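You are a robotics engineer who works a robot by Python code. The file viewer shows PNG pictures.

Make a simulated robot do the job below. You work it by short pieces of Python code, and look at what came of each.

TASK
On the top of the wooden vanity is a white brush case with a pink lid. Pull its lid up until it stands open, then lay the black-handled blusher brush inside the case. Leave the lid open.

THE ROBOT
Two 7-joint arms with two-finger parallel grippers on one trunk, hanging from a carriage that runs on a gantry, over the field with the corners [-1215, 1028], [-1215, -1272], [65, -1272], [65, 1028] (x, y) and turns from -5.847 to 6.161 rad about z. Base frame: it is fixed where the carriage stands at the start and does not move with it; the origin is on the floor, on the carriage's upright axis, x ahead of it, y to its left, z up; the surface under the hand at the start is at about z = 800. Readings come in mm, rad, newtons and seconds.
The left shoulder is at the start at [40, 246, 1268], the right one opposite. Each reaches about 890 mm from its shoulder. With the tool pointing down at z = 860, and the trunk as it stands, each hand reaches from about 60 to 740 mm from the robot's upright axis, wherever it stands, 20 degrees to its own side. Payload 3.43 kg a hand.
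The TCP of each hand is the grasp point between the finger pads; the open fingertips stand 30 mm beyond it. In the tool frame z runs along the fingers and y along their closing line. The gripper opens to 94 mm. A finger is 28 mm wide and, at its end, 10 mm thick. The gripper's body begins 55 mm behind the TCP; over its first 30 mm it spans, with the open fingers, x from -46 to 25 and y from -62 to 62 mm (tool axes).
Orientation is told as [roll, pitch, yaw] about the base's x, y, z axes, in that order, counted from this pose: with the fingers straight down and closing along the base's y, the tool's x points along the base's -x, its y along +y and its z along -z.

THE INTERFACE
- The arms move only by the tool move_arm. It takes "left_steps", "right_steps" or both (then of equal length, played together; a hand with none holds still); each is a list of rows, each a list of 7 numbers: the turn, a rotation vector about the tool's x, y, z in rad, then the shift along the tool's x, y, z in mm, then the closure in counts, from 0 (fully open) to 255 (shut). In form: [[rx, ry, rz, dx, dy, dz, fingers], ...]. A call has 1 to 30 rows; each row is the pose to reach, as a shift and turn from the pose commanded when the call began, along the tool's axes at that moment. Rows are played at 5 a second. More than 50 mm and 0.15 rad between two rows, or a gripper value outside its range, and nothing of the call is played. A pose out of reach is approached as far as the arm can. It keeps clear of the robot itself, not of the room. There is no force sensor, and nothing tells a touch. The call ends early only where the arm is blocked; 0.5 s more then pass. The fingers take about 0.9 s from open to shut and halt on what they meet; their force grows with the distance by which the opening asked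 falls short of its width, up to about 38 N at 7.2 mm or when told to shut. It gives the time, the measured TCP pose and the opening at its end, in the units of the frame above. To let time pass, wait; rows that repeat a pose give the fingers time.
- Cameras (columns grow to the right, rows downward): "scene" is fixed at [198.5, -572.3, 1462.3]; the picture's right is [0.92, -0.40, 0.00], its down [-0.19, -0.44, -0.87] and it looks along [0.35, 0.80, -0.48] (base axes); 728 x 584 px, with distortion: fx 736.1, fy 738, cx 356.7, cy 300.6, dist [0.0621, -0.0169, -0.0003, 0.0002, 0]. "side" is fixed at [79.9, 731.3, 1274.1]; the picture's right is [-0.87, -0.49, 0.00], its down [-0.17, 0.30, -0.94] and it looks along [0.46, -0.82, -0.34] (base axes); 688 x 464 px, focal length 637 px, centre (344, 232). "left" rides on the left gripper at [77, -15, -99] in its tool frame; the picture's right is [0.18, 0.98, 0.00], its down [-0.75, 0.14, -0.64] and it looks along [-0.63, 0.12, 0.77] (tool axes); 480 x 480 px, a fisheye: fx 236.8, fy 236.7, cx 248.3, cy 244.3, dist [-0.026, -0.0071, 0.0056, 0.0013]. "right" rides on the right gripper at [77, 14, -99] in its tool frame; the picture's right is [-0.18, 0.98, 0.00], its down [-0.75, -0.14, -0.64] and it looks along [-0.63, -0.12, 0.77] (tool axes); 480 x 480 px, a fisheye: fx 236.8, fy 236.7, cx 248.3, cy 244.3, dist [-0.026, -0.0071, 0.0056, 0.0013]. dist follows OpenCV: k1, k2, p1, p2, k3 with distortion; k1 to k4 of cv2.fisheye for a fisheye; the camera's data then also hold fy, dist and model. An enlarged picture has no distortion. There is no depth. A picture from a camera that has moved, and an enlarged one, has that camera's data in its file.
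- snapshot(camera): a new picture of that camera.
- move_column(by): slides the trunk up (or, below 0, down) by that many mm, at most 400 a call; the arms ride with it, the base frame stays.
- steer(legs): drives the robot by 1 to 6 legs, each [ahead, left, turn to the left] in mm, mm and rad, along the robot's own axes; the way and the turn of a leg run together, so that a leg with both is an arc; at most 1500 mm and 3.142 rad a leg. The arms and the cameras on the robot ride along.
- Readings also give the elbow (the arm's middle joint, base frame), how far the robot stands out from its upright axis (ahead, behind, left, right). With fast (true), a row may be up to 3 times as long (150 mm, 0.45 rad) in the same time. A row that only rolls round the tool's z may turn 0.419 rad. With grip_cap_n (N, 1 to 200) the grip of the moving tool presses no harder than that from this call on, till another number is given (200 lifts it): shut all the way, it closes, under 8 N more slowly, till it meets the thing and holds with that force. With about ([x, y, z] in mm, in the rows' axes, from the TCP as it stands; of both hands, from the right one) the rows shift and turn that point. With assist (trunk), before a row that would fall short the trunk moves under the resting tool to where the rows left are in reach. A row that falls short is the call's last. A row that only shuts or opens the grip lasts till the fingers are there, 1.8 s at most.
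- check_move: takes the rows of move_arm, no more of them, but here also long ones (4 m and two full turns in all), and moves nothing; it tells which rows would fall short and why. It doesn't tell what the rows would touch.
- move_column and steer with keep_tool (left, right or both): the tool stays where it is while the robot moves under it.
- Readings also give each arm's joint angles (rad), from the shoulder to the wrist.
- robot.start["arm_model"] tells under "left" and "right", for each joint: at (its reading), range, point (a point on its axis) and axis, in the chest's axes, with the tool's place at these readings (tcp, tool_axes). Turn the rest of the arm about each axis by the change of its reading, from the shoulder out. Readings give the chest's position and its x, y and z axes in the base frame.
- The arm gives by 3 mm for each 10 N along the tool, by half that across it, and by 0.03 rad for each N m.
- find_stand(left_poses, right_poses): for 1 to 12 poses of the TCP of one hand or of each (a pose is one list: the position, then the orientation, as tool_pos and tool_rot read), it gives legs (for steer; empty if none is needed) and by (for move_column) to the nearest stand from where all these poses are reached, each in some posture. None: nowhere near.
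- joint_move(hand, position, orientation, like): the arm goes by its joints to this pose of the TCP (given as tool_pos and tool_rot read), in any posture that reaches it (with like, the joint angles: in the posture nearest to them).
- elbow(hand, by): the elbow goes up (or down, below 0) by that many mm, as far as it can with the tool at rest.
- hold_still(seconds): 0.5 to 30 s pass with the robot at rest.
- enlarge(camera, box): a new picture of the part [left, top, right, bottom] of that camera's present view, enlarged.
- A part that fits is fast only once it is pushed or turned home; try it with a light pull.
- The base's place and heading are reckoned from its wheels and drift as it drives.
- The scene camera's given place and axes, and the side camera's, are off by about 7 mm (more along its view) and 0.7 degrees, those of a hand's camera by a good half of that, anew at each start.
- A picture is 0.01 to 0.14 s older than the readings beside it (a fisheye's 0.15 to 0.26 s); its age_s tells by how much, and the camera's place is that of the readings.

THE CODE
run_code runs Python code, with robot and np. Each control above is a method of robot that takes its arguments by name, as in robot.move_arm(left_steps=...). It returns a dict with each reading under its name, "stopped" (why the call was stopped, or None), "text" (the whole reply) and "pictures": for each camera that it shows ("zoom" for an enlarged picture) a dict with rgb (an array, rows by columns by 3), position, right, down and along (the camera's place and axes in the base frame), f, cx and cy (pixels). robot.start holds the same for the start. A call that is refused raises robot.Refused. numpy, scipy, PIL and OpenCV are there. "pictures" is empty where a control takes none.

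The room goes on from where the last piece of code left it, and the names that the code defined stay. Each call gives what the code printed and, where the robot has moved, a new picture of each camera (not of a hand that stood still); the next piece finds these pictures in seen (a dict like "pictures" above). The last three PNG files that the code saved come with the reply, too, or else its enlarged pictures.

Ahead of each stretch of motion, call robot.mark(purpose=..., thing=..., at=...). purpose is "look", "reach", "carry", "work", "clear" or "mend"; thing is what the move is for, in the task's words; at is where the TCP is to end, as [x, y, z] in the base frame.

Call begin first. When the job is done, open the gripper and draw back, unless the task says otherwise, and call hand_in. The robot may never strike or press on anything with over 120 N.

Request:
begin()

```text
The code runs in /workdir/runs/start0.
clock: 0.0
left_tool_pos: [546.4, 336.4, 1212.7]
left_tool_rot: [-0.002, 0.001, 0.001]
left_gripper_width: 93.9
left_joint angles: [-0.759, 2.56, 0.798, 1.389, -1.459, 0.682, 2.154]
left_elbow: [256.6, 411.5, 1471.4]
right_tool_pos: [603.8, -217.6, 1127.8]
right_tool_rot: [-0.001, 0.0, -0.001]
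right_gripper_width: 94.0
right_joint angles: [2.155, -0.41, 2.332, 1.239, 1.279, 0.661, -2.29]
right_elbow: [319.4, -132.7, 1426.0]
trunk travel left (down, up): [-581.0, 200.0]
robot x, y, heading: [-3.2, -2.2, -0.0]
stands out: [658.0, 94.0, 498.0, 322.0]
chest position: [-0.6, 0.0, 1267.6]
chest axes: [[1.0, 0.0, 0.0], [0.0, 1.0, 0.0], [0.0, 0.0, 1.0]]
at 0 s; pictures: scene, right, left, side
```

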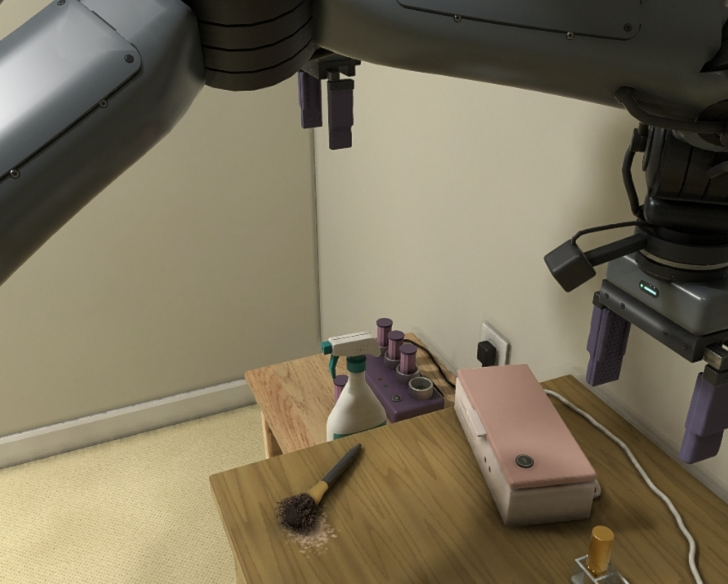

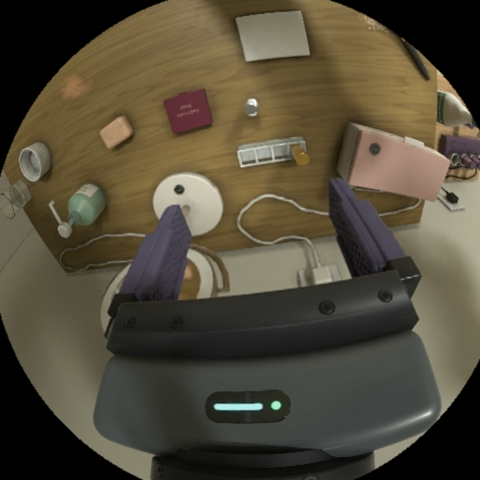

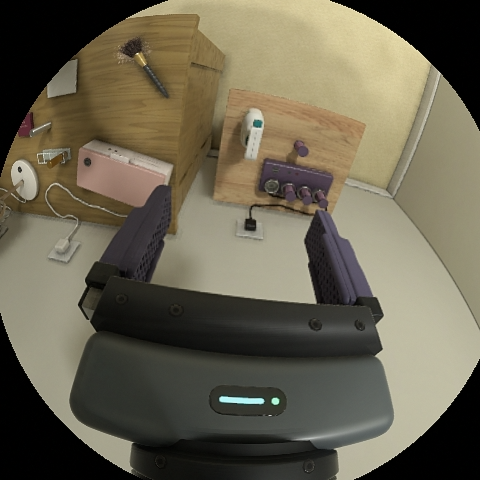

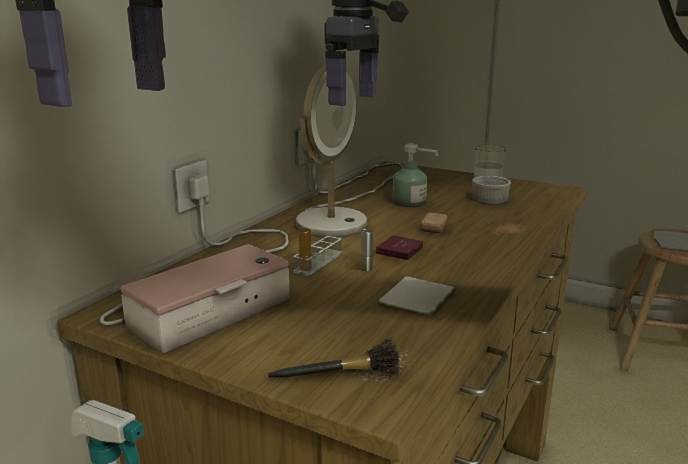

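```python
from PIL import Image
import json
print(robot.start.keys())
for k,v in robot.start['pictures'].items():
    print(k,{kk:(vv if kk!='rgb' else vv.shape) for kk,vv in v.items()})
print(robot.start['arm_model'])
z1=robot.enlarge(camera='side',box=[105,225,305,365])
z2=robot.enlarge(camera='scene',box=[440,350,620,540])
z3=robot.enlarge(camera='left',box=[60,120,190,230])
for z in (z1,z2,z3):
    print(z['text'])
    print({kk:(vv if kk!='rgb' else vv.shape) for kk,vv in z['pictures']['zoom'].items()})
```

```text
dict_keys(['stopped', 'text', 'clock', 'left_tool_pos', 'left_tool_rot', 'left_gripper_width', 'left_joint angles', 'left_elbow', 'right_tool_pos', 'right_tool_rot', 'right_gripper_width', 'right_joint angles', 'right_elbow', 'trunk travel left (down, up)', 'robot x, y, heading', 'stands out', 'chest position', 'chest axes', 'pictures', 'arm_model'])
scene {'position': array([ 198.5, -572.3, 1462.3]), 'right': array([ 0.9179, -0.3969,  0.    ]), 'down': array([-0.1923, -0.4447, -0.8748]), 'along': array([ 0.3472,  0.8029, -0.4845]), 'f': 736.1, 'cx': 356.7, 'cy': 300.6, 'fy': 738.0, 'dist': array([ 0.0621, -0.0169, -0.0003,  0.0002,  0.    ]), 'model': 'radial', 'age_s': 0.085, 'rgb': (584, 728, 3)}
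right {'position': array([ 526.3, -202.9, 1227.8]), 'right': array([ 1.838e-01,  9.830e-01, -6.000e-04]), 'down': array([ 0.7536, -0.1405,  0.6422]), 'along': array([ 0.6311, -0.1185, -0.7666]), 'f': 236.8, 'cx': 248.3, 'cy': 244.3, 'fy': 236.7, 'dist': array([-0.026 , -0.0071,  0.0056,  0.0013]), 'model': 'fisheye', 'age_s': 0.198, 'rgb': (480, 480, 3)}
left {'position': array([ 468.5,  321.9, 1310.5]), 'right': array([-0.1864,  0.9825, -0.002 ]), 'down': array([0.7521, 0.1441, 0.6432]), 'along': array([ 0.6322,  0.1184, -0.7657]), 'f': 236.8, 'cx': 248.3, 'cy': 244.3, 'fy': 236.7, 'dist': array([-0.026 , -0.0071,  0.0056,  0.0013]), 'model': 'fisheye', 'age_s': 0.176, 'rgb': (480, 480, 3)}
side {'position': array([  79.9,  731.3, 1274.1]), 'right': array([-0.8691, -0.4946,  0.    ]), 'down': array([-0.1701,  0.2988, -0.939 ]), 'along': array([ 0.4645, -0.8161, -0.3438]), 'f': 637.4, 'cx': 344.0, 'cy': 232.0, 'age_s': 0.098, 'rgb': (464, 688, 3)}
{'left': {'at': [-0.75922, 2.56005, 0.79744, 1.38981, -1.45997, 0.68312, 2.15409], 'range': [[-1.15192, 2.96706], [-0.40143, 2.56563], [-2.56563, 2.56563], [0.03491, 2.51327], [-1.46608, 1.46608], [-2.00713, 2.00713], [-3.00197, 3.00197]], 'point': [[40.0, 173.2, 0.0], [40.0, 246.2, 0.0], [98.5, 302.0, 61.6], [259.2, 413.6, 199.2], [518.2, 295.4, 195.4], [545.5, 336.5, 134.8], [545.7, 336.5, 79.8]], 'axis': [[0.0, -1.0, 0.0], [0.7253, 0.0, -0.6884], [-0.5752, -0.5494, -0.6061], [0.2549, 0.5837, -0.7709], [-0.4258, -0.6481, -0.6314], [-0.8346, 0.5508, -0.0024], [-0.0022, 0.0011, 1.0]], 'slides': [False, False, False, False, False, False, False], 'tcp': [545.9, 336.3, -55.2], 'tool_axes': [[-1.0, 0.0, -0.0022], [0.0, 1.0, -0.0011], [0.0022, -0.0011, -1.0]]}, 'right': {'at': [2.15566, -0.40998, 2.33124, 1.23883, 1.27863, 0.66113,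 -2.29057], 'range': [[-1.15192, 2.96706], [-0.40143, 2.56563], [-2.56563, 2.56563], [0.03491, 2.51327], [-1.46608, 1.46608], [-2.00713, 2.00713], [-3.00197, 3.00197]], 'point': [[40.0, -173.2, 0.0], [40.0, -246.2, 0.0], [117.7, -205.7, 51.5], [318.5, -131.9, 158.6], [571.6, -254.4, 113.4], [603.2, -218.3, 51.7], [603.2, -218.3, -3.3]], 'axis': [[0.0, -1.0, 0.0], [0.552, 0.0, -0.8338], [0.7647, 0.3986, 0.5063], [0.1709, 0.6321, -0.7558], [0.5204, 0.5934, 0.614], [-0.7519, 0.6593, 0.0001], [-0.0002, 0.0, -1.0]], 'slides': [False, False, False, False, False, False, False], 'tcp': [603.2, -218.3, -138.3], 'tool_axes': [[-1.0, 0.0, 0.0002], [0.0, 1.0, 0.0], [-0.0002, 0.0, -1.0]]}}
3.31 times; it has an f, cx and cy of its own
{'position': array([  79.9,  731.3, 1274.1]), 'right': array([-0.8691, -0.4946,  0.    ]), 'down': array([-0.1701,  0.2988, -0.939 ]), 'along': array([ 0.4645, -0.8161, -0.3438]), 'f': 2112.6, 'cx': 804.7, 'cy': 23.2, 'age_s': 0.098, 'rgb': (464, 688, 3)}
3.09 times; it has an f, cx and cy of its own
{'position': array([ 198.5, -572.3, 1462.3]), 'right': array([ 0.9179, -0.3969,  0.    ]), 'down': array([-0.1923, -0.4447, -0.8748]), 'along': array([ 0.3472,  0.8029, -0.4845]), 'f': 2272.6, 'cx': -167.0, 'cy': -151.2, 'age_s': 0.085, 'rgb': (581, 728, 3)}
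2.06 times; it has an f, cx and cy of its own
{'position': array([ 468.5,  321.9, 1310.5]), 'right': array([-0.1864,  0.9825, -0.002 ]), 'down': array([0.7521, 0.1441, 0.6432]), 'along': array([ 0.6322,  0.1184, -0.7657]), 'f': 486.9, 'cx': 602.7, 'cy': 454.0, 'age_s': 0.176, 'rgb': (480, 480, 3)}
at 0 s; pictures: 002_zoom.png, 003_zoom.png, 004_zoom.png
```

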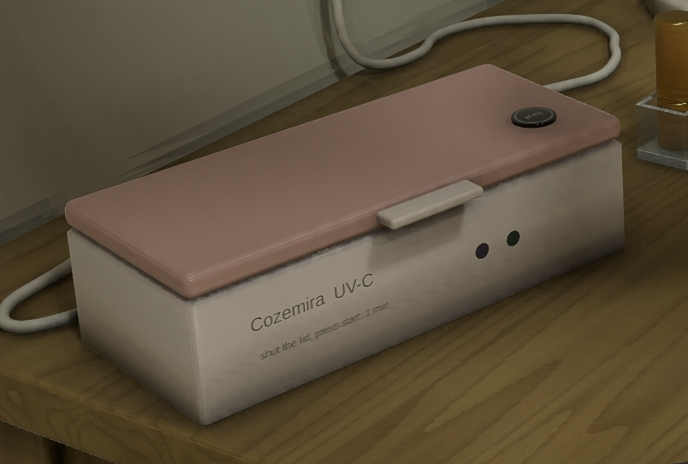

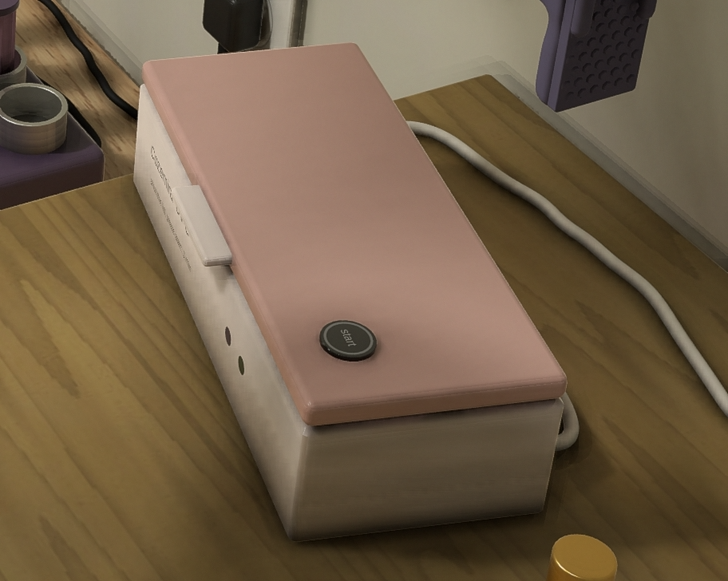

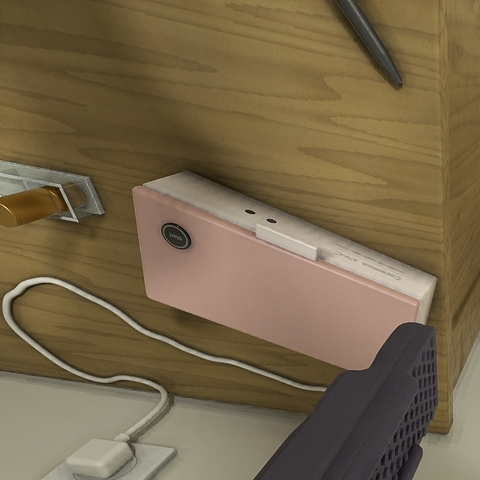

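```python
import cv2
from scipy.spatial.transform import Rotation as Ro
np.set_printoptions(precision=3,suppress=True,linewidth=160)
Z={'side1':z1['pictures']['zoom'],'scene1':z2['pictures']['zoom'],'left1':z3['pictures']['zoom']}
def ray(c,u,v):
    fy=c.get('fy',c['f'])
    if 'dist' in c:
        K=np.array([[c['f'],0,c['cx']],[0,fy,c['cy']],[0,0,1.]])
        p=np.array([[[u,v]]],float)
        if c['model']=='fisheye': x,y=cv2.fisheye.undistortPoints(p,K,np.array(c['dist'])).ravel()
        else: x,y=cv2.undistortPoints(p,K,np.array(c['dist'])).ravel()
    else: x,y=(u-c['cx'])/c['f'],(v-c['cy'])/fy
    d=x*c['right']+y*c['down']+c['along']
    return np.array(c['position'],float),d/np.linalg.norm(d)
def proj(c,P):
    P=np.atleast_2d(np.array(P,float))-c['position']
    q=np.stack([P@c['right'],P@c['down'],P@c['along']],1)
    fy=c.get('fy',c['f'])
    K=np.array([[c['f'],0,c['cx']],[0,fy,c['cy']],[0,0,1.]])
    if 'dist' in c:
        if c['model']=='fisheye': return cv2.fisheye.projectPoints(q[None],np.zeros(3),np.zeros(3),K,np.array(c['dist']))[0].reshape(-1,2)
        return cv2.projectPoints(q,np.zeros(3),np.zeros(3),K,np.array(c['dist']))[0].reshape(-1,2)
    return np.stack([q[:,0]/q[:,2]*c['f']+c['cx'],q[:,1]/q[:,2]*fy+c['cy']],1)
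def tri(obs):
    A=np.zeros((3,3));b=np.zeros(3);rs=[ray(*o) for o in obs]
    for o,d in rs:
        M=np.eye(3)-np.outer(d,d);A+=M;b+=M@o
    p=np.linalg.solve(A,b)
    return p,np.array([np.linalg.norm(np.cross(p-o,d)) for o,d in rs])
def onz(c,u,v,z):
    o,d=ray(c,u,v);return o+d*(z-o[2])/d[2]
S,C,L=Z['side1'],Z['scene1'],Z['left1']
print('button',tri([(S,534,116),(C,348,338),(L,176,236)]))
print('lid front right top',tri([(S,619,119),(C,308,409),(L,133,188)]))
print('lid front left top',tri([(S,188,278),(C,144,63),(L,419,302)]))
print('lid back right top',tri([(S,487,64),(C,565,378),(L,148,296)]))
print('lid back left top',tri([(S,67,203),(C,355,44)]))
print('bottom front right',tri([(S,625,249),(C,292,540),(L,186,171)]))
print('bottom front left',tri([(S,204,426),(C,134,185),(L,437,279)]))
print('tab R',tri([(S,482,188),(C,205,261),(L,257,225)]))
print('tab L',tri([(S,391,223),(C,172,187),(L,317,248)]))
print('led1',tri([(S,482,251),(C,227,336),(L,271,221)]))
print('led2',tri([(S,513,239),(C,241,365),(L,250,211)]))
Z['side2']=robot.enlarge(camera='side',box=[255,320,420,400])['pictures']['zoom']
Z['scene2']=robot.enlarge(camera='scene',box=[260,430,380,560])['pictures']['zoom']
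Z['left2']=robot.enlarge(camera='left',box=[105,25,195,110])['pictures']['zoom']
```

```text
button (array([658.926, -22.453, 871.442]), array([9.525, 7.906, 6.43 ]))
lid front right top (array([625.79 , -46.462, 867.678]), array([9.818, 8.463, 6.831]))
lid front left top (array([683.841, 179.926, 867.893]), array([9.223, 8.024, 5.483]))
lid back right top (array([724.551, -71.17 , 868.339]), array([10.564,  8.131,  6.665]))
lid back left top (array([782.562, 149.688, 869.954]), array([8.061, 8.061]))
bottom front right (array([625.688, -47.306, 798.953]), array([8.213, 7.321, 6.333]))
bottom front left (array([685.574, 178.956, 797.796]), array([8.499, 9.21 , 5.428]))
tab R (array([637.528,  46.03 , 865.823]), array([9.038, 8.688, 6.144]))
tab L (array([649.279,  93.972, 866.062]), array([8.56 , 7.897, 5.052]))
led1 (array([646.135,  37.542, 828.913]), array([8.589, 8.165, 5.716]))
led2 (array([641.405,  20.1  , 828.655]), array([8.765, 7.69 , 5.858]))
at 0 s; pictures: 005_zoom.png, 006_zoom.png, 007_zoom.png
```

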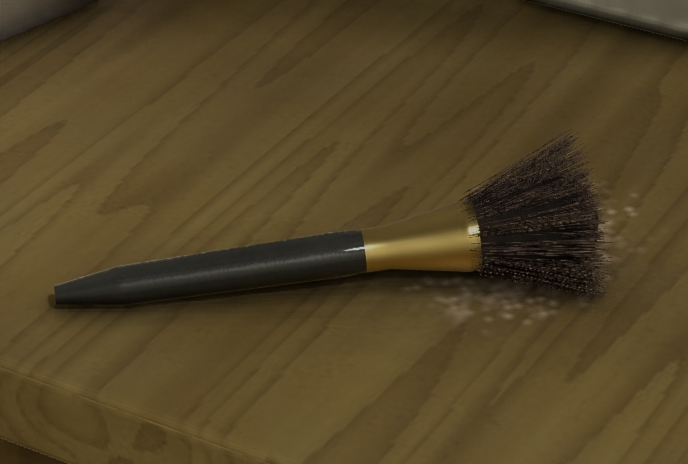

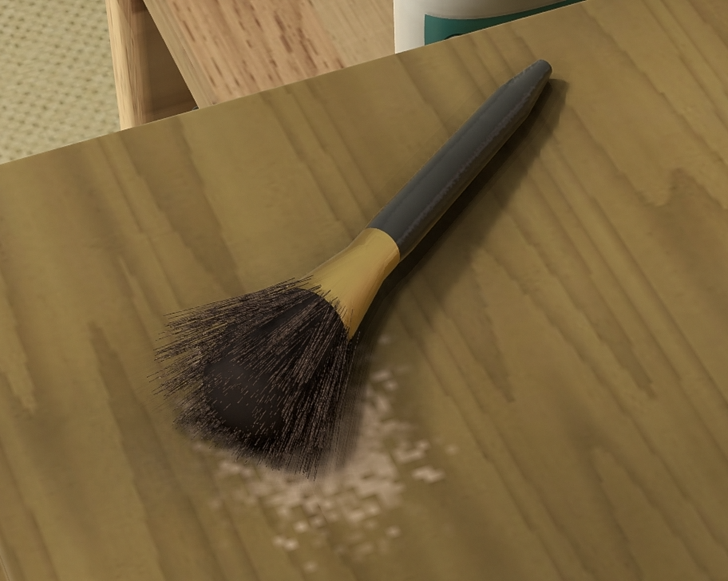

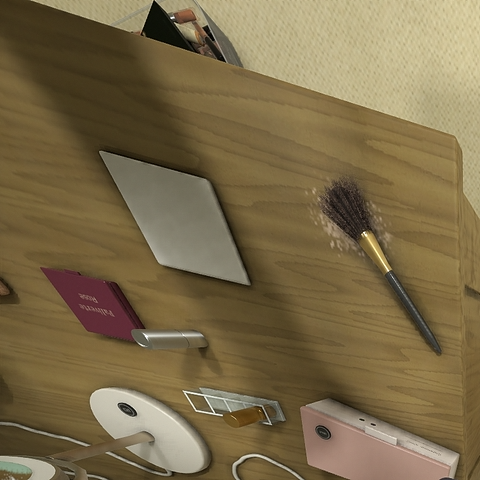

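```python
Z['right1']=robot.enlarge(camera='right',box=[325,105,460,215])['pictures']['zoom']
Z['side3']=robot.enlarge(camera='side',box=[10,0,180,115])['pictures']['zoom']
Z['scene3']=robot.enlarge(camera='scene',box=[560,290,728,475])['pictures']['zoom']
```

```text
at 0 s; pictures: 008_zoom.png, 009_zoom.png, 010_zoom.png
```

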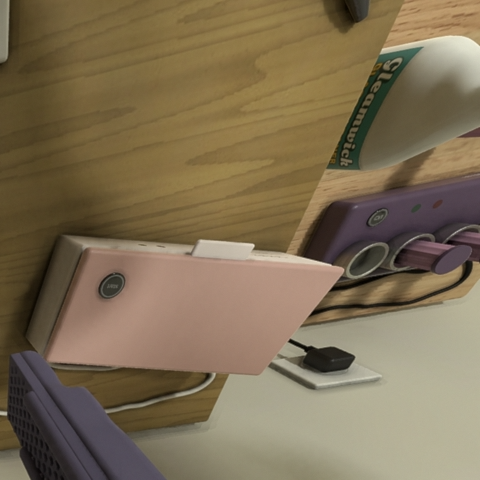

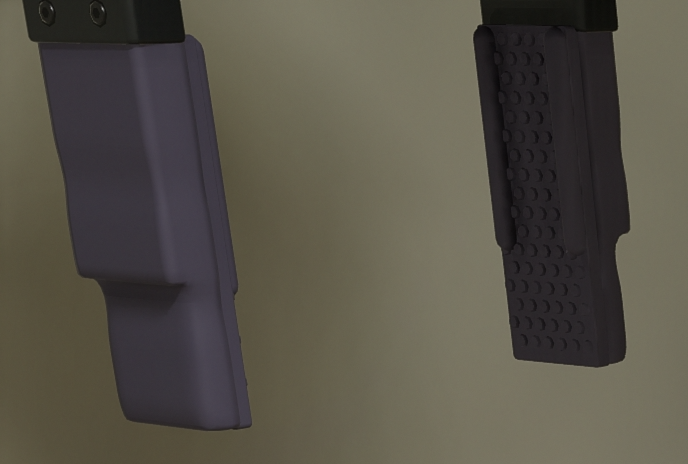

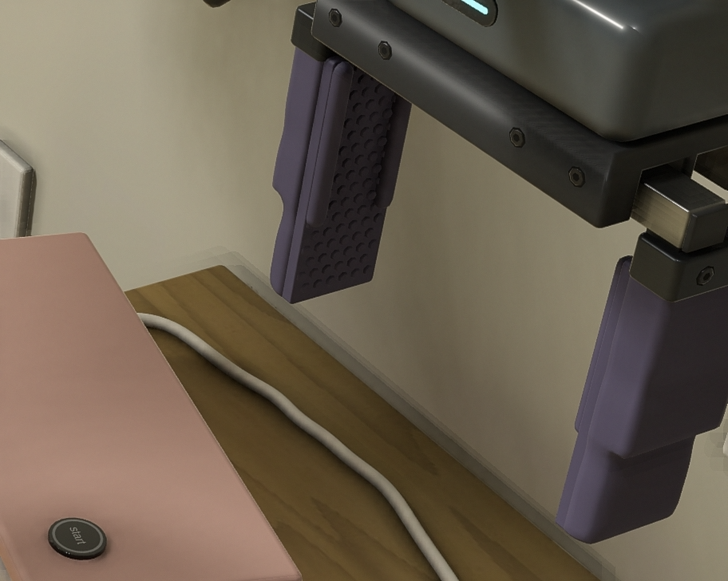

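```python
Z['side4']=robot.enlarge(camera='side',box=[300,30,410,115])['pictures']['zoom']
Z['scene4']=robot.enlarge(camera='scene',box=[270,55,390,160])['pictures']['zoom']
Z['side5']=robot.enlarge(camera='side',box=[270,180,470,325])['pictures']['zoom']
```

```text
at 0 s; pictures: 011_zoom.png, 012_zoom.png, 013_zoom.png
```

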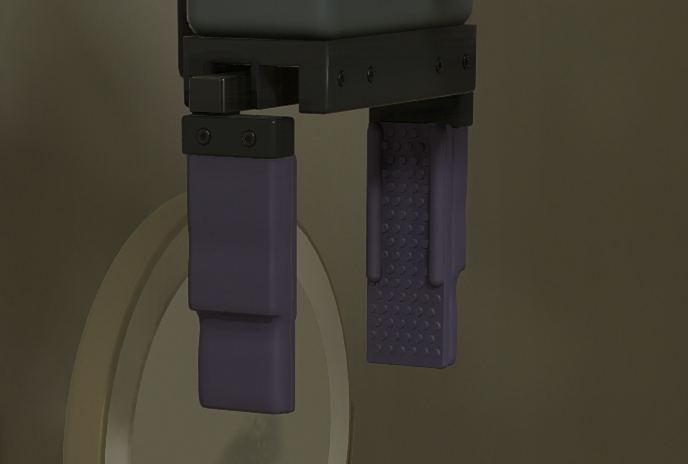

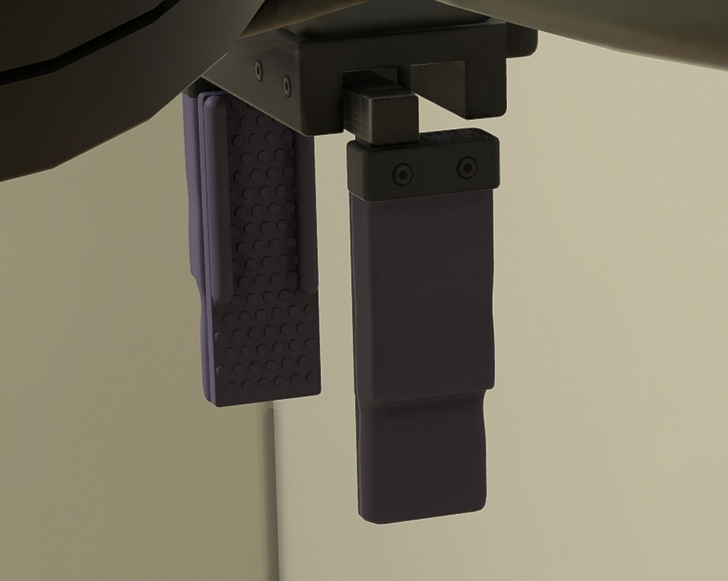

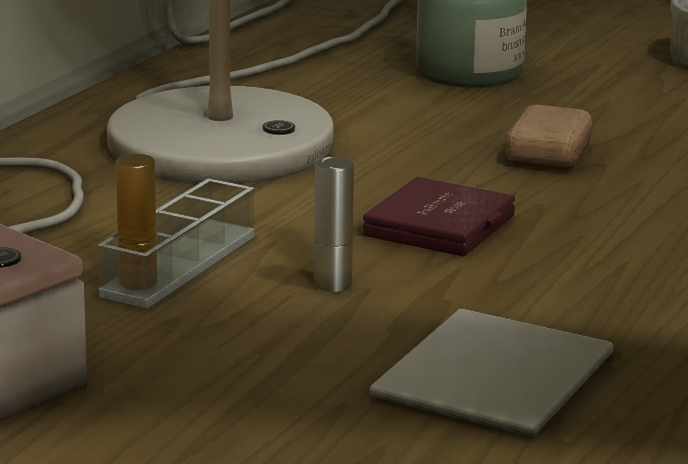

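```python
from scipy.optimize import least_squares
R0=np.array([[-1,0,0],[0,1,0],[0,0,-1.]])
def Rtool(rot): return Ro.from_euler('xyz',rot).as_matrix()@R0
st=robot.start
def tp(h,p,r=st): return np.array(r[h+'_tool_pos'])+Rtool(r[h+'_tool_rot'])@np.array(p,float)
for k in ['scene','side','left','right']: Z[k+'0']=st['pictures'][k]
def camname(k): return k.rstrip('0123456789')
def adj(c,d):
    # d: shift(3, camera axes), rot(3, camera axes)
    Rm=np.stack([c['right'],c['down'],c['along']],1)
    Rn=Rm@Ro.from_rotvec(d[3:]).as_matrix()
    o=dict(c);o['position']=c['position']+Rm@d[:3];o['right'],o['down'],o['along']=Rn.T
    return o
known=[('side3',514,359,tp('left',[-14,-47,30])),('side3',607,366,tp('left',[14,-47,30])),('side3',251,426,tp('left',[14,47,30])),
('side4',367,362,tp('right',[-14,-47,30])),('side4',446,367,tp('right',[14,-47,30])),('side4',295,410,tp('right',[14,47,30])),
('scene3',291,303,tp('right',[14,47,30])),('scene3',373,281,tp('right',[-14,47,30])),('scene3',556,521,tp('right',[14,-47,30])),
('scene4',217,406,tp('left',[14,47,30])),('scene4',321,394,tp('left',[-14,47,30])),('scene4',359,514,tp('left',[14,-47,30]))]
for k,u,v,P in known: print(k,u,v,proj(Z[k],P)[0])
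pts={'button':[('side1',534,116),('scene1',348,338),('left1',176,236),('right1',112,286)],
'lidFR':[('side1',617,118),('scene1',308,409),('left1',134,188),('right1',88,251)],
'lidFL':[('side1',188,278),('scene1',146,62),('left1',418,303),('right1',344,269)],
'lidBR':[('side1',487,65),('scene1',564,378),('left1',148,296),('right1',47,361)],
'lidBL':[('side1',68,203),('scene1',355,44),('right1',260,374)],
'botFR':[('side1',625,249),('scene1',292,540),('left1',186,171),('right1',62,235)],
'botFL':[('side1',204,426),('scene1',134,185),('left1',437,279)],
'tabR':[('side1',482,188),('scene1',205,261),('left1',257,227),('right1',199,240)],
'tabL':[('side1',391,223),('scene1',172,187),('left1',317,250),('right1',254,245)],
'led1':[('side1',482,251),('scene1',227,336),('left1',271,221),('right1',161,246)],
'led2':[('side1',513,239),('scene1',241,365),('left1',250,211),('right1',144,244)],
'brushTip':[('side2',55,294),('scene2',544,66),('left2',439,353),('left1',398,84)],
'brushFer':[('side2',364,251),('scene2',384,243),('left2',388,272)],
'brushHead':[('side2',474,240),('scene2',328,308),('left2',366,234)],
'mirBtn':[('side5',279,126),('left2',127,409),('right0',179,189)],
'lipTop':[('side5',136,159),('scene0',602.5,532),('right0',302.5,159.5)],
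}
names=['scene','side','left','right']
def bundle(pts,known):
    keys=list(pts)
    x0=np.concatenate([np.zeros(24)]+[tri([(Z[k],u,v) for k,u,v in pts[n]])[0] for n in keys])
    def cams(x): return {k:adj(c,x[6*names.index(camname(k)):][:6]) for k,c in Z.items()}
    def res(x):
        cs=cams(x);r=[]
        for i,n in enumerate(keys):
            P=x[24+3*i:27+3*i]
            for k,u,v in pts[n]:
                c=cs[k];dist=np.linalg.norm(P-c['position'])
                sig=np.hypot(0.8,0.6*c['f']/dist)
                r+=list((proj(c,P)[0]-[u,v])/sig)
        for k,u,v,P in known:
            c=cs[k];dist=np.linalg.norm(P-c['position'])
            r+=list((proj(c,P)[0]-[u,v])/np.hypot(0.8,1.2*c['f']/dist))
        for i,n in enumerate(names):
            s=1 if i<2 else .55
            r+=list(x[6*i:6*i+3]/(np.array([5,5,8])*s))+list(x[6*i+3:6*i+6]/(0.009*s))
        return np.array(r)
    s=least_squares(res,x0,loss='soft_l1',x_scale=np.r_[np.tile([1,1,1,.002,.002,.002],4),np.ones(len(x0)-24)])
    return s,{n:s.x[24+3*i:27+3*i] for i,n in enumerate(keys)},cams(s.x)
s,PP,CZ=bundle(pts,known)
print(s.cost,s.x[:24].reshape(4,6))
for n in PP: print(n,PP[n],tri([(CZ[k],u,v) for k,u,v in pts[n]])[1])
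for k,u,v,P in known: print(k,proj(CZ[k],P)[0]-[u,v])
```

```text
side3 514 359 [516.757 400.897]
side3 607 366 [602.782 409.541]
side3 251 426 [266.841 471.085]
side4 367 362 [361.897 410.11 ]
side4 446 367 [439.036 416.935]
side4 295 410 [293.739 460.886]
scene3 291 303 [282.839 272.419]
scene3 373 281 [364.922 249.363]
scene3 556 521 [537.433 478.931]
scene4 217 406 [217.73  373.876]
scene4 321 394 [323.781 361.697]
scene4 359 514 [357.929 476.821]
40.05815662479513 [[ 0.355 -6.626  6.552  0.003 -0.001  0.002]
 [-4.613 -0.128 11.088 -0.012  0.003 -0.002]
 [ 1.522 -2.185 -2.014  0.    -0.005  0.002]
 [-3.82   0.635  1.431 -0.002 -0.007  0.004]]
button [655.886 -16.692 871.757] [0.252 0.137 0.5   0.402]
lidFR [623.676 -40.145 867.315] [1.293 1.059 0.78  0.808]
lidFL [681.677 182.789 869.198] [0.608 1.079 1.542 0.406]
lidBR [721.04  -65.369 868.08 ] [0.128 0.346 1.046 0.643]
lidBL [779.008 156.741 869.386] [0.427 0.748 0.459]
botFR [622.24  -40.318 800.217] [1.106 1.142 0.977 1.841]
botFL [681.713 183.118 799.938] [0.625 1.247 0.919]
tabR [634.271  51.446 866.409] [0.334 1.061 2.081 1.045]
tabL [646.801  98.613 866.839] [0.1   0.532 0.611 0.453]
led1 [642.816  43.273 830.043] [0.163 0.416 0.386 0.274]
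led2 [637.997  26.184 829.948] [0.156 0.797 0.464 0.885]
brushTip [520.066 159.335 805.664] [0.574 1.589 1.178 0.595]
brushFer [443.592 100.515 812.68 ] [0.114 0.364 0.366]
brushHead [414.802  81.546 815.711] [1.178 3.593 2.556]
mirBtn [ 699.114 -379.711  819.53 ] [0.704 0.443 0.821]
lipTop [ 660.112 -147.957  879.532] [0.177 0.417 0.471]
side3 [-2.589 -1.376]
side3 [-7.449  0.48 ]
side3 [4.879 1.554]
side4 [ 1.126 -1.416]
side4 [0.384 0.611]
side4 [5.315 1.429]
scene3 [1.511 1.853]
scene3 [ 2.359 -0.008]
scene3 [-4.113 -3.619]
scene4 [0.14  1.104]
scene4 [2.802 0.457]
scene4 [-0.887 -1.977]
at 0 s; pictures: none, as the robot has not moved
```

```python
DC={n:s.x[6*i:6*i+6].copy() for i,n in enumerate(names)}
def zoom(cam,box):
    c=robot.enlarge(camera=cam,box=box)['pictures']['zoom']
    return adj(c,DC[cam])
a=zoom('side',[195,265,270,315]); b=zoom('scene',[455,400,515,460]); c=zoom('scene',[490,450,615,540])
print('table back-left corner',onz(CZ['scene1'],490,74,800),onz(CZ['side0'],58,320,800))
print('table back edge',onz(CZ['scene3'],590,578,800),onz(CZ['scene3'],220,265,800))
print('table front-left',onz(CZ['scene0'],210,476,800),onz(CZ['left0'],196,15,800))
print('plug',tri([(CZ['side0'],198,186),(CZ['left0'],62,244),(CZ['right0'],323,274)]))
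print(tri([(CZ['side0'],176,168),(CZ['left0'],68,262)]))
```

```text
table back-left corner [894.797 190.048 800.   ] [889.796 190.829 800.   ]
table back edge [890.5   -56.911 800.   ] [893.162 190.486 800.   ]
table front-left [317.48  187.524 800.   ] [322.701 189.    800.   ]
plug (array([ 876.459, -127.508,  929.331]), array([3.883, 1.544, 2.462]))
(array([885.68 , -78.322, 976.195]), array([2.001, 2.001]))
at 0 s; pictures: 014_zoom.png, 015_zoom.png, 016_zoom.png
```

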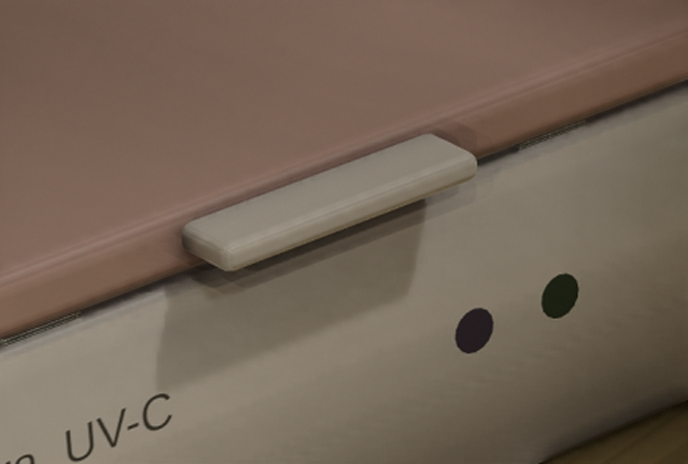

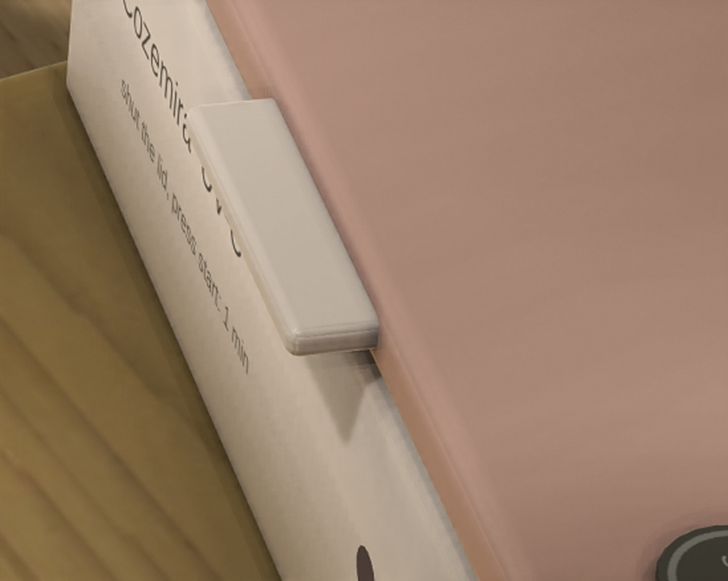

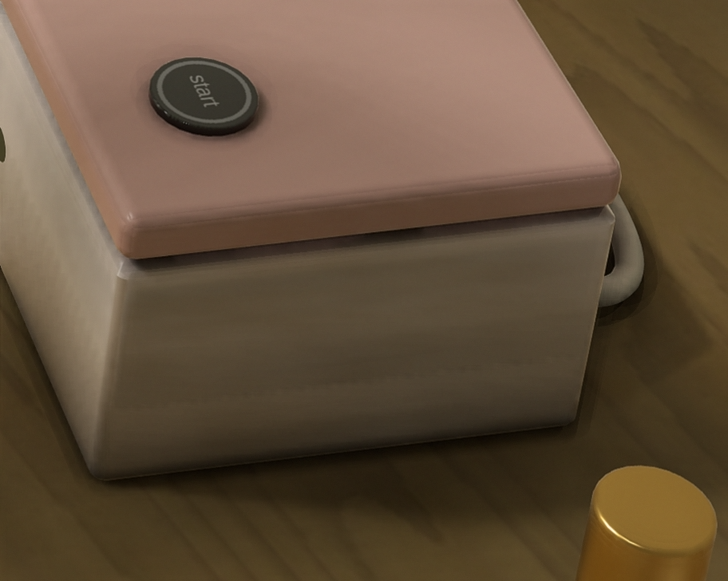

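```python
psi=np.radians(-14.55)
nn=np.array([np.cos(psi),np.sin(psi),0]);uu=np.array([-np.sin(psi),np.cos(psi),0]);zz=np.array([0,0,1.])
Cc=np.mean([PP[k] for k in ['lidFR','lidFL','lidBR','lidBL']],0);Cc[2]=0
def W(n,u,z): return Cc+n*nn+u*uu+z*zz
def loc(P): d=np.array(P)-Cc;return np.array([d@nn,d@uu,d[2]])
print(Cc)
for k in PP: print(k,loc(PP[k]))
print('tab pts',loc(tri([(a,476,157),(b,290,336)])[0]),loc(tri([(a,228,253),(b,190,106)])[0]),loc(tri([(a,431,134),(b,376,321)])[0]),loc(tri([(a,185,226),(b,273,99)])[0]))
def boxedges(lo,hi,T=W):
    import itertools
    E=[]
    for ax in range(3):
        o=[i for i in range(3) if i!=ax]
        for s1,s2 in itertools.product([0,1],[0,1]):
            p=[0,0,0];p[o[0]]=(lo,hi)[s1][o[0]];p[o[1]]=(lo,hi)[s2][o[1]]
            q=list(p);p[ax]=lo[ax];q[ax]=hi[ax]
            E.append((T(*p),T(*q)))
    return E
def draw(c,E,fn=None,sc=1,col=(0,255,0),im=None):
    if im is None: im=cv2.resize(np.ascontiguousarray(c['rgb']),None,fx=sc,fy=sc,interpolation=cv2.INTER_CUBIC)
    for p,q in E:
        P=proj(c,np.linspace(p,q,12))
        P=((P+.5)*sc-.5)*16
        cv2.polylines(im,[np.clip(P,-1e6,1e6).astype(np.int32)],False,col,1,cv2.LINE_AA,4)
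    if fn: Image.fromarray(im).save(fn)
    return im
E=boxedges([-51.5,-116,800],[51.5,116,859.5])+boxedges([-51.5,-116,860.5],[51.5,116,869.5])+boxedges([-63.5,-25,863],[-51.5,25,867.5])
draw(a,E,'a.png');draw(b,E,'b.png');draw(c,E,'c.png');
```

```text
[701.35   58.504   0.   ]
button [-25.115 -84.205 871.757]
lidFR [ -50.4   -114.999  867.315]
lidFL [-50.265 115.357 869.198]
lidBR [  50.178 -114.954  868.08 ]
lidBL [ 50.487 114.596 869.386]
botFR [ -51.746 -115.526  800.217]
botFL [-50.314 115.684 799.938]
tabR [-63.155 -23.683 866.409]
tabL [-62.876  25.118 866.839]
led1 [-52.83  -29.447 830.043]
led2 [-53.202 -47.199 829.948]
brushTip [-200.801   52.054  805.664]
brushFer [-260.046  -24.092  812.68 ]
brushHead [-283.147  -49.685  815.711]
mirBtn [ 107.926 -424.722  819.53 ]
lipTop [  11.952 -210.2    879.532]
tab pts [-63.896 -23.804 866.908] [-63.494  24.645 867.072] [-52.361 -23.481 867.469] [-51.841  24.228 867.426]
at 0 s; pictures: a.png, b.png, c.png
```

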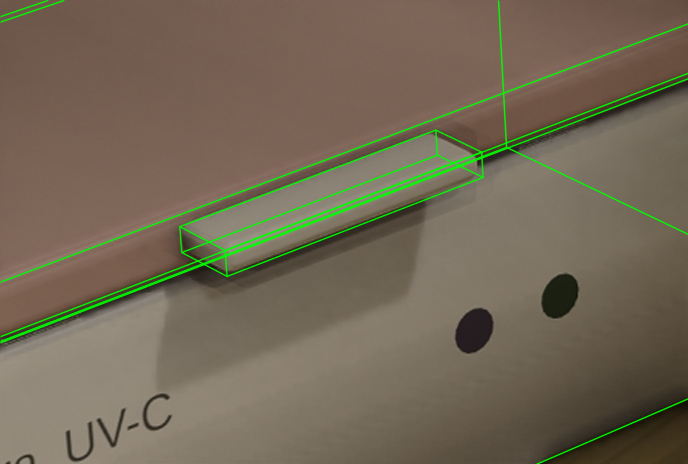

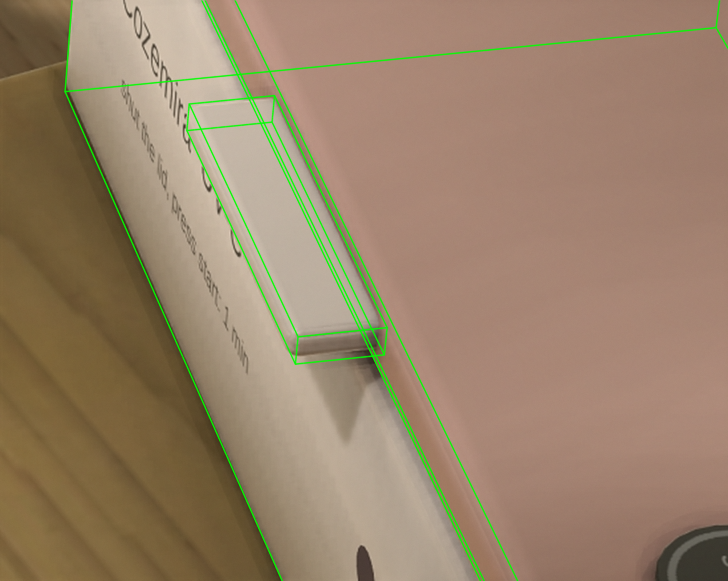

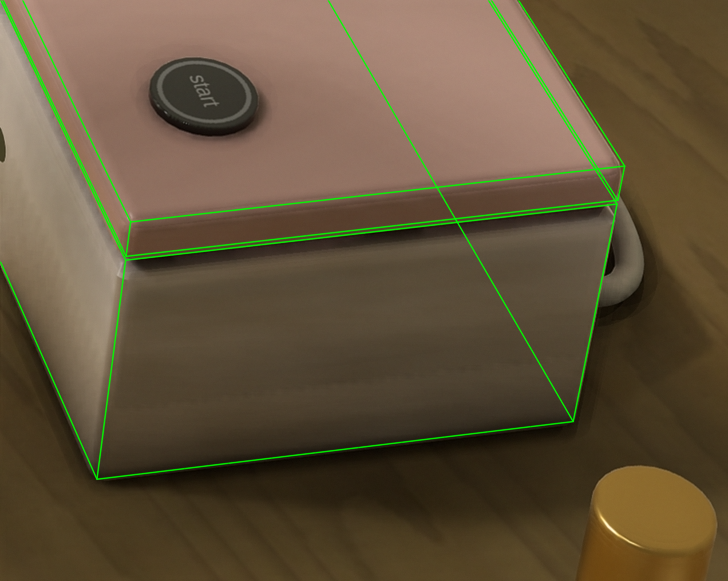

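```python
def Rpy(p,y,r=0): return Rtool([r,p,y])
def rot_of(Rm): return Ro.from_matrix(Rm@R0.T).as_euler('xyz')
HN,HZ=51.5,860.0       # hinge in case frame
PIV=np.array([-9.0,0,26.5])  # pivot in tool frame
def lidpt(n,u,z,th):
    dn,dz=n-HN,z-HZ
    return W(HN+dn*np.cos(th)+dz*np.sin(th),u,HZ-dn*np.sin(th)+dz*np.cos(th))
def lidpose(thd,al=None,pn=-59.3,pz=865.7):
    if al is None: al=40+(80-40)*thd/100
    Rm=Rpy(-np.radians(90-al),psi)
    return lidpt(pn,0.4,pz,np.radians(thd))-Rm@PIV,Rm
def rowsfrom(p0,Rm0,poses,g):
    out=[]
    for i,(p,Rm) in enumerate(poses):
        out.append([float(x) for x in np.r_[Ro.from_matrix(Rm0.T@Rm).as_rotvec(),Rm0.T@(p-p0),g[i] if np.ndim(g) else g]])
    return out
bt,bf=PP['brushTip'],PP['brushFer']
bd=(bt-bf)/np.linalg.norm(bt-bf);byaw=np.arctan2(bd[1],bd[0]);print(bd,np.degrees(byaw))
bg=(bf+bd*12+np.array([0,0,22.]),Rpy(0,byaw))
Rpl=Ro.from_rotvec(-uu*np.radians(15)).as_matrix()@Rpy(0,psi+np.pi/2)
pl=(W(-8,10,840),Rpl);print(Rpl[:,2])
poses=[lidpose(t) for t in (0,30,60,90,100)]+[bg,pl]
for p,Rm in poses: print(p,rot_of(Rm))
print(robot.find_stand(left_poses=[list(map(float,np.r_[p,rot_of(Rm)])) for p,Rm in poses])['text'])
p0,Rm0=np.array(st['left_tool_pos']),Rtool(st['left_tool_rot'])
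g0=lidpose(0)
pre=(g0[0]-g0[1][:,2]*50,g0[1])
print(robot.check_move(left_steps=rowsfrom(p0,Rm0,[pre]+poses,0))['text'])
print('mirror',tri([(CZ['side0'],331,219),(CZ['right0'],185,208)]))
```

```text
[ 0.791  0.608 -0.073] 37.565714826498855
[ 0.251 -0.065 -0.966]
[618.804  80.342 875.839] [-0.    -0.873 -0.254]
[638.523  75.224 935.678] [ 0.    -0.663 -0.254]
[683.38   63.581 978.678] [ 0.    -0.454 -0.254]
[742.158  48.325 994.336] [ 0.    -0.244 -0.254]
[762.322  43.092 992.661] [ 0.    -0.175 -0.254]
[453.079 107.811 833.809] [0.    0.    0.656]
[696.119  70.193 840.   ] [-0.262  0.     1.317]
legs: [[61.8, -75.0, 0.0], [0.0, 0.0, -0.262]]
by: 0.0
left hand would fall short: row 1, 2, 3, 4, 5, 6, 7, 8 (row 1: joint 1, 2 at its end (1 is at the shoulder); short by 107.0 mm and 0.244 rad; another posture of the arm reaches the last pose; with assist the robot looks for a place from which the rows are in reach)
mirror (array([ 748.779, -387.233,  809.366]), array([0.538, 0.538]))
at 0 s; pictures: scene, side
```

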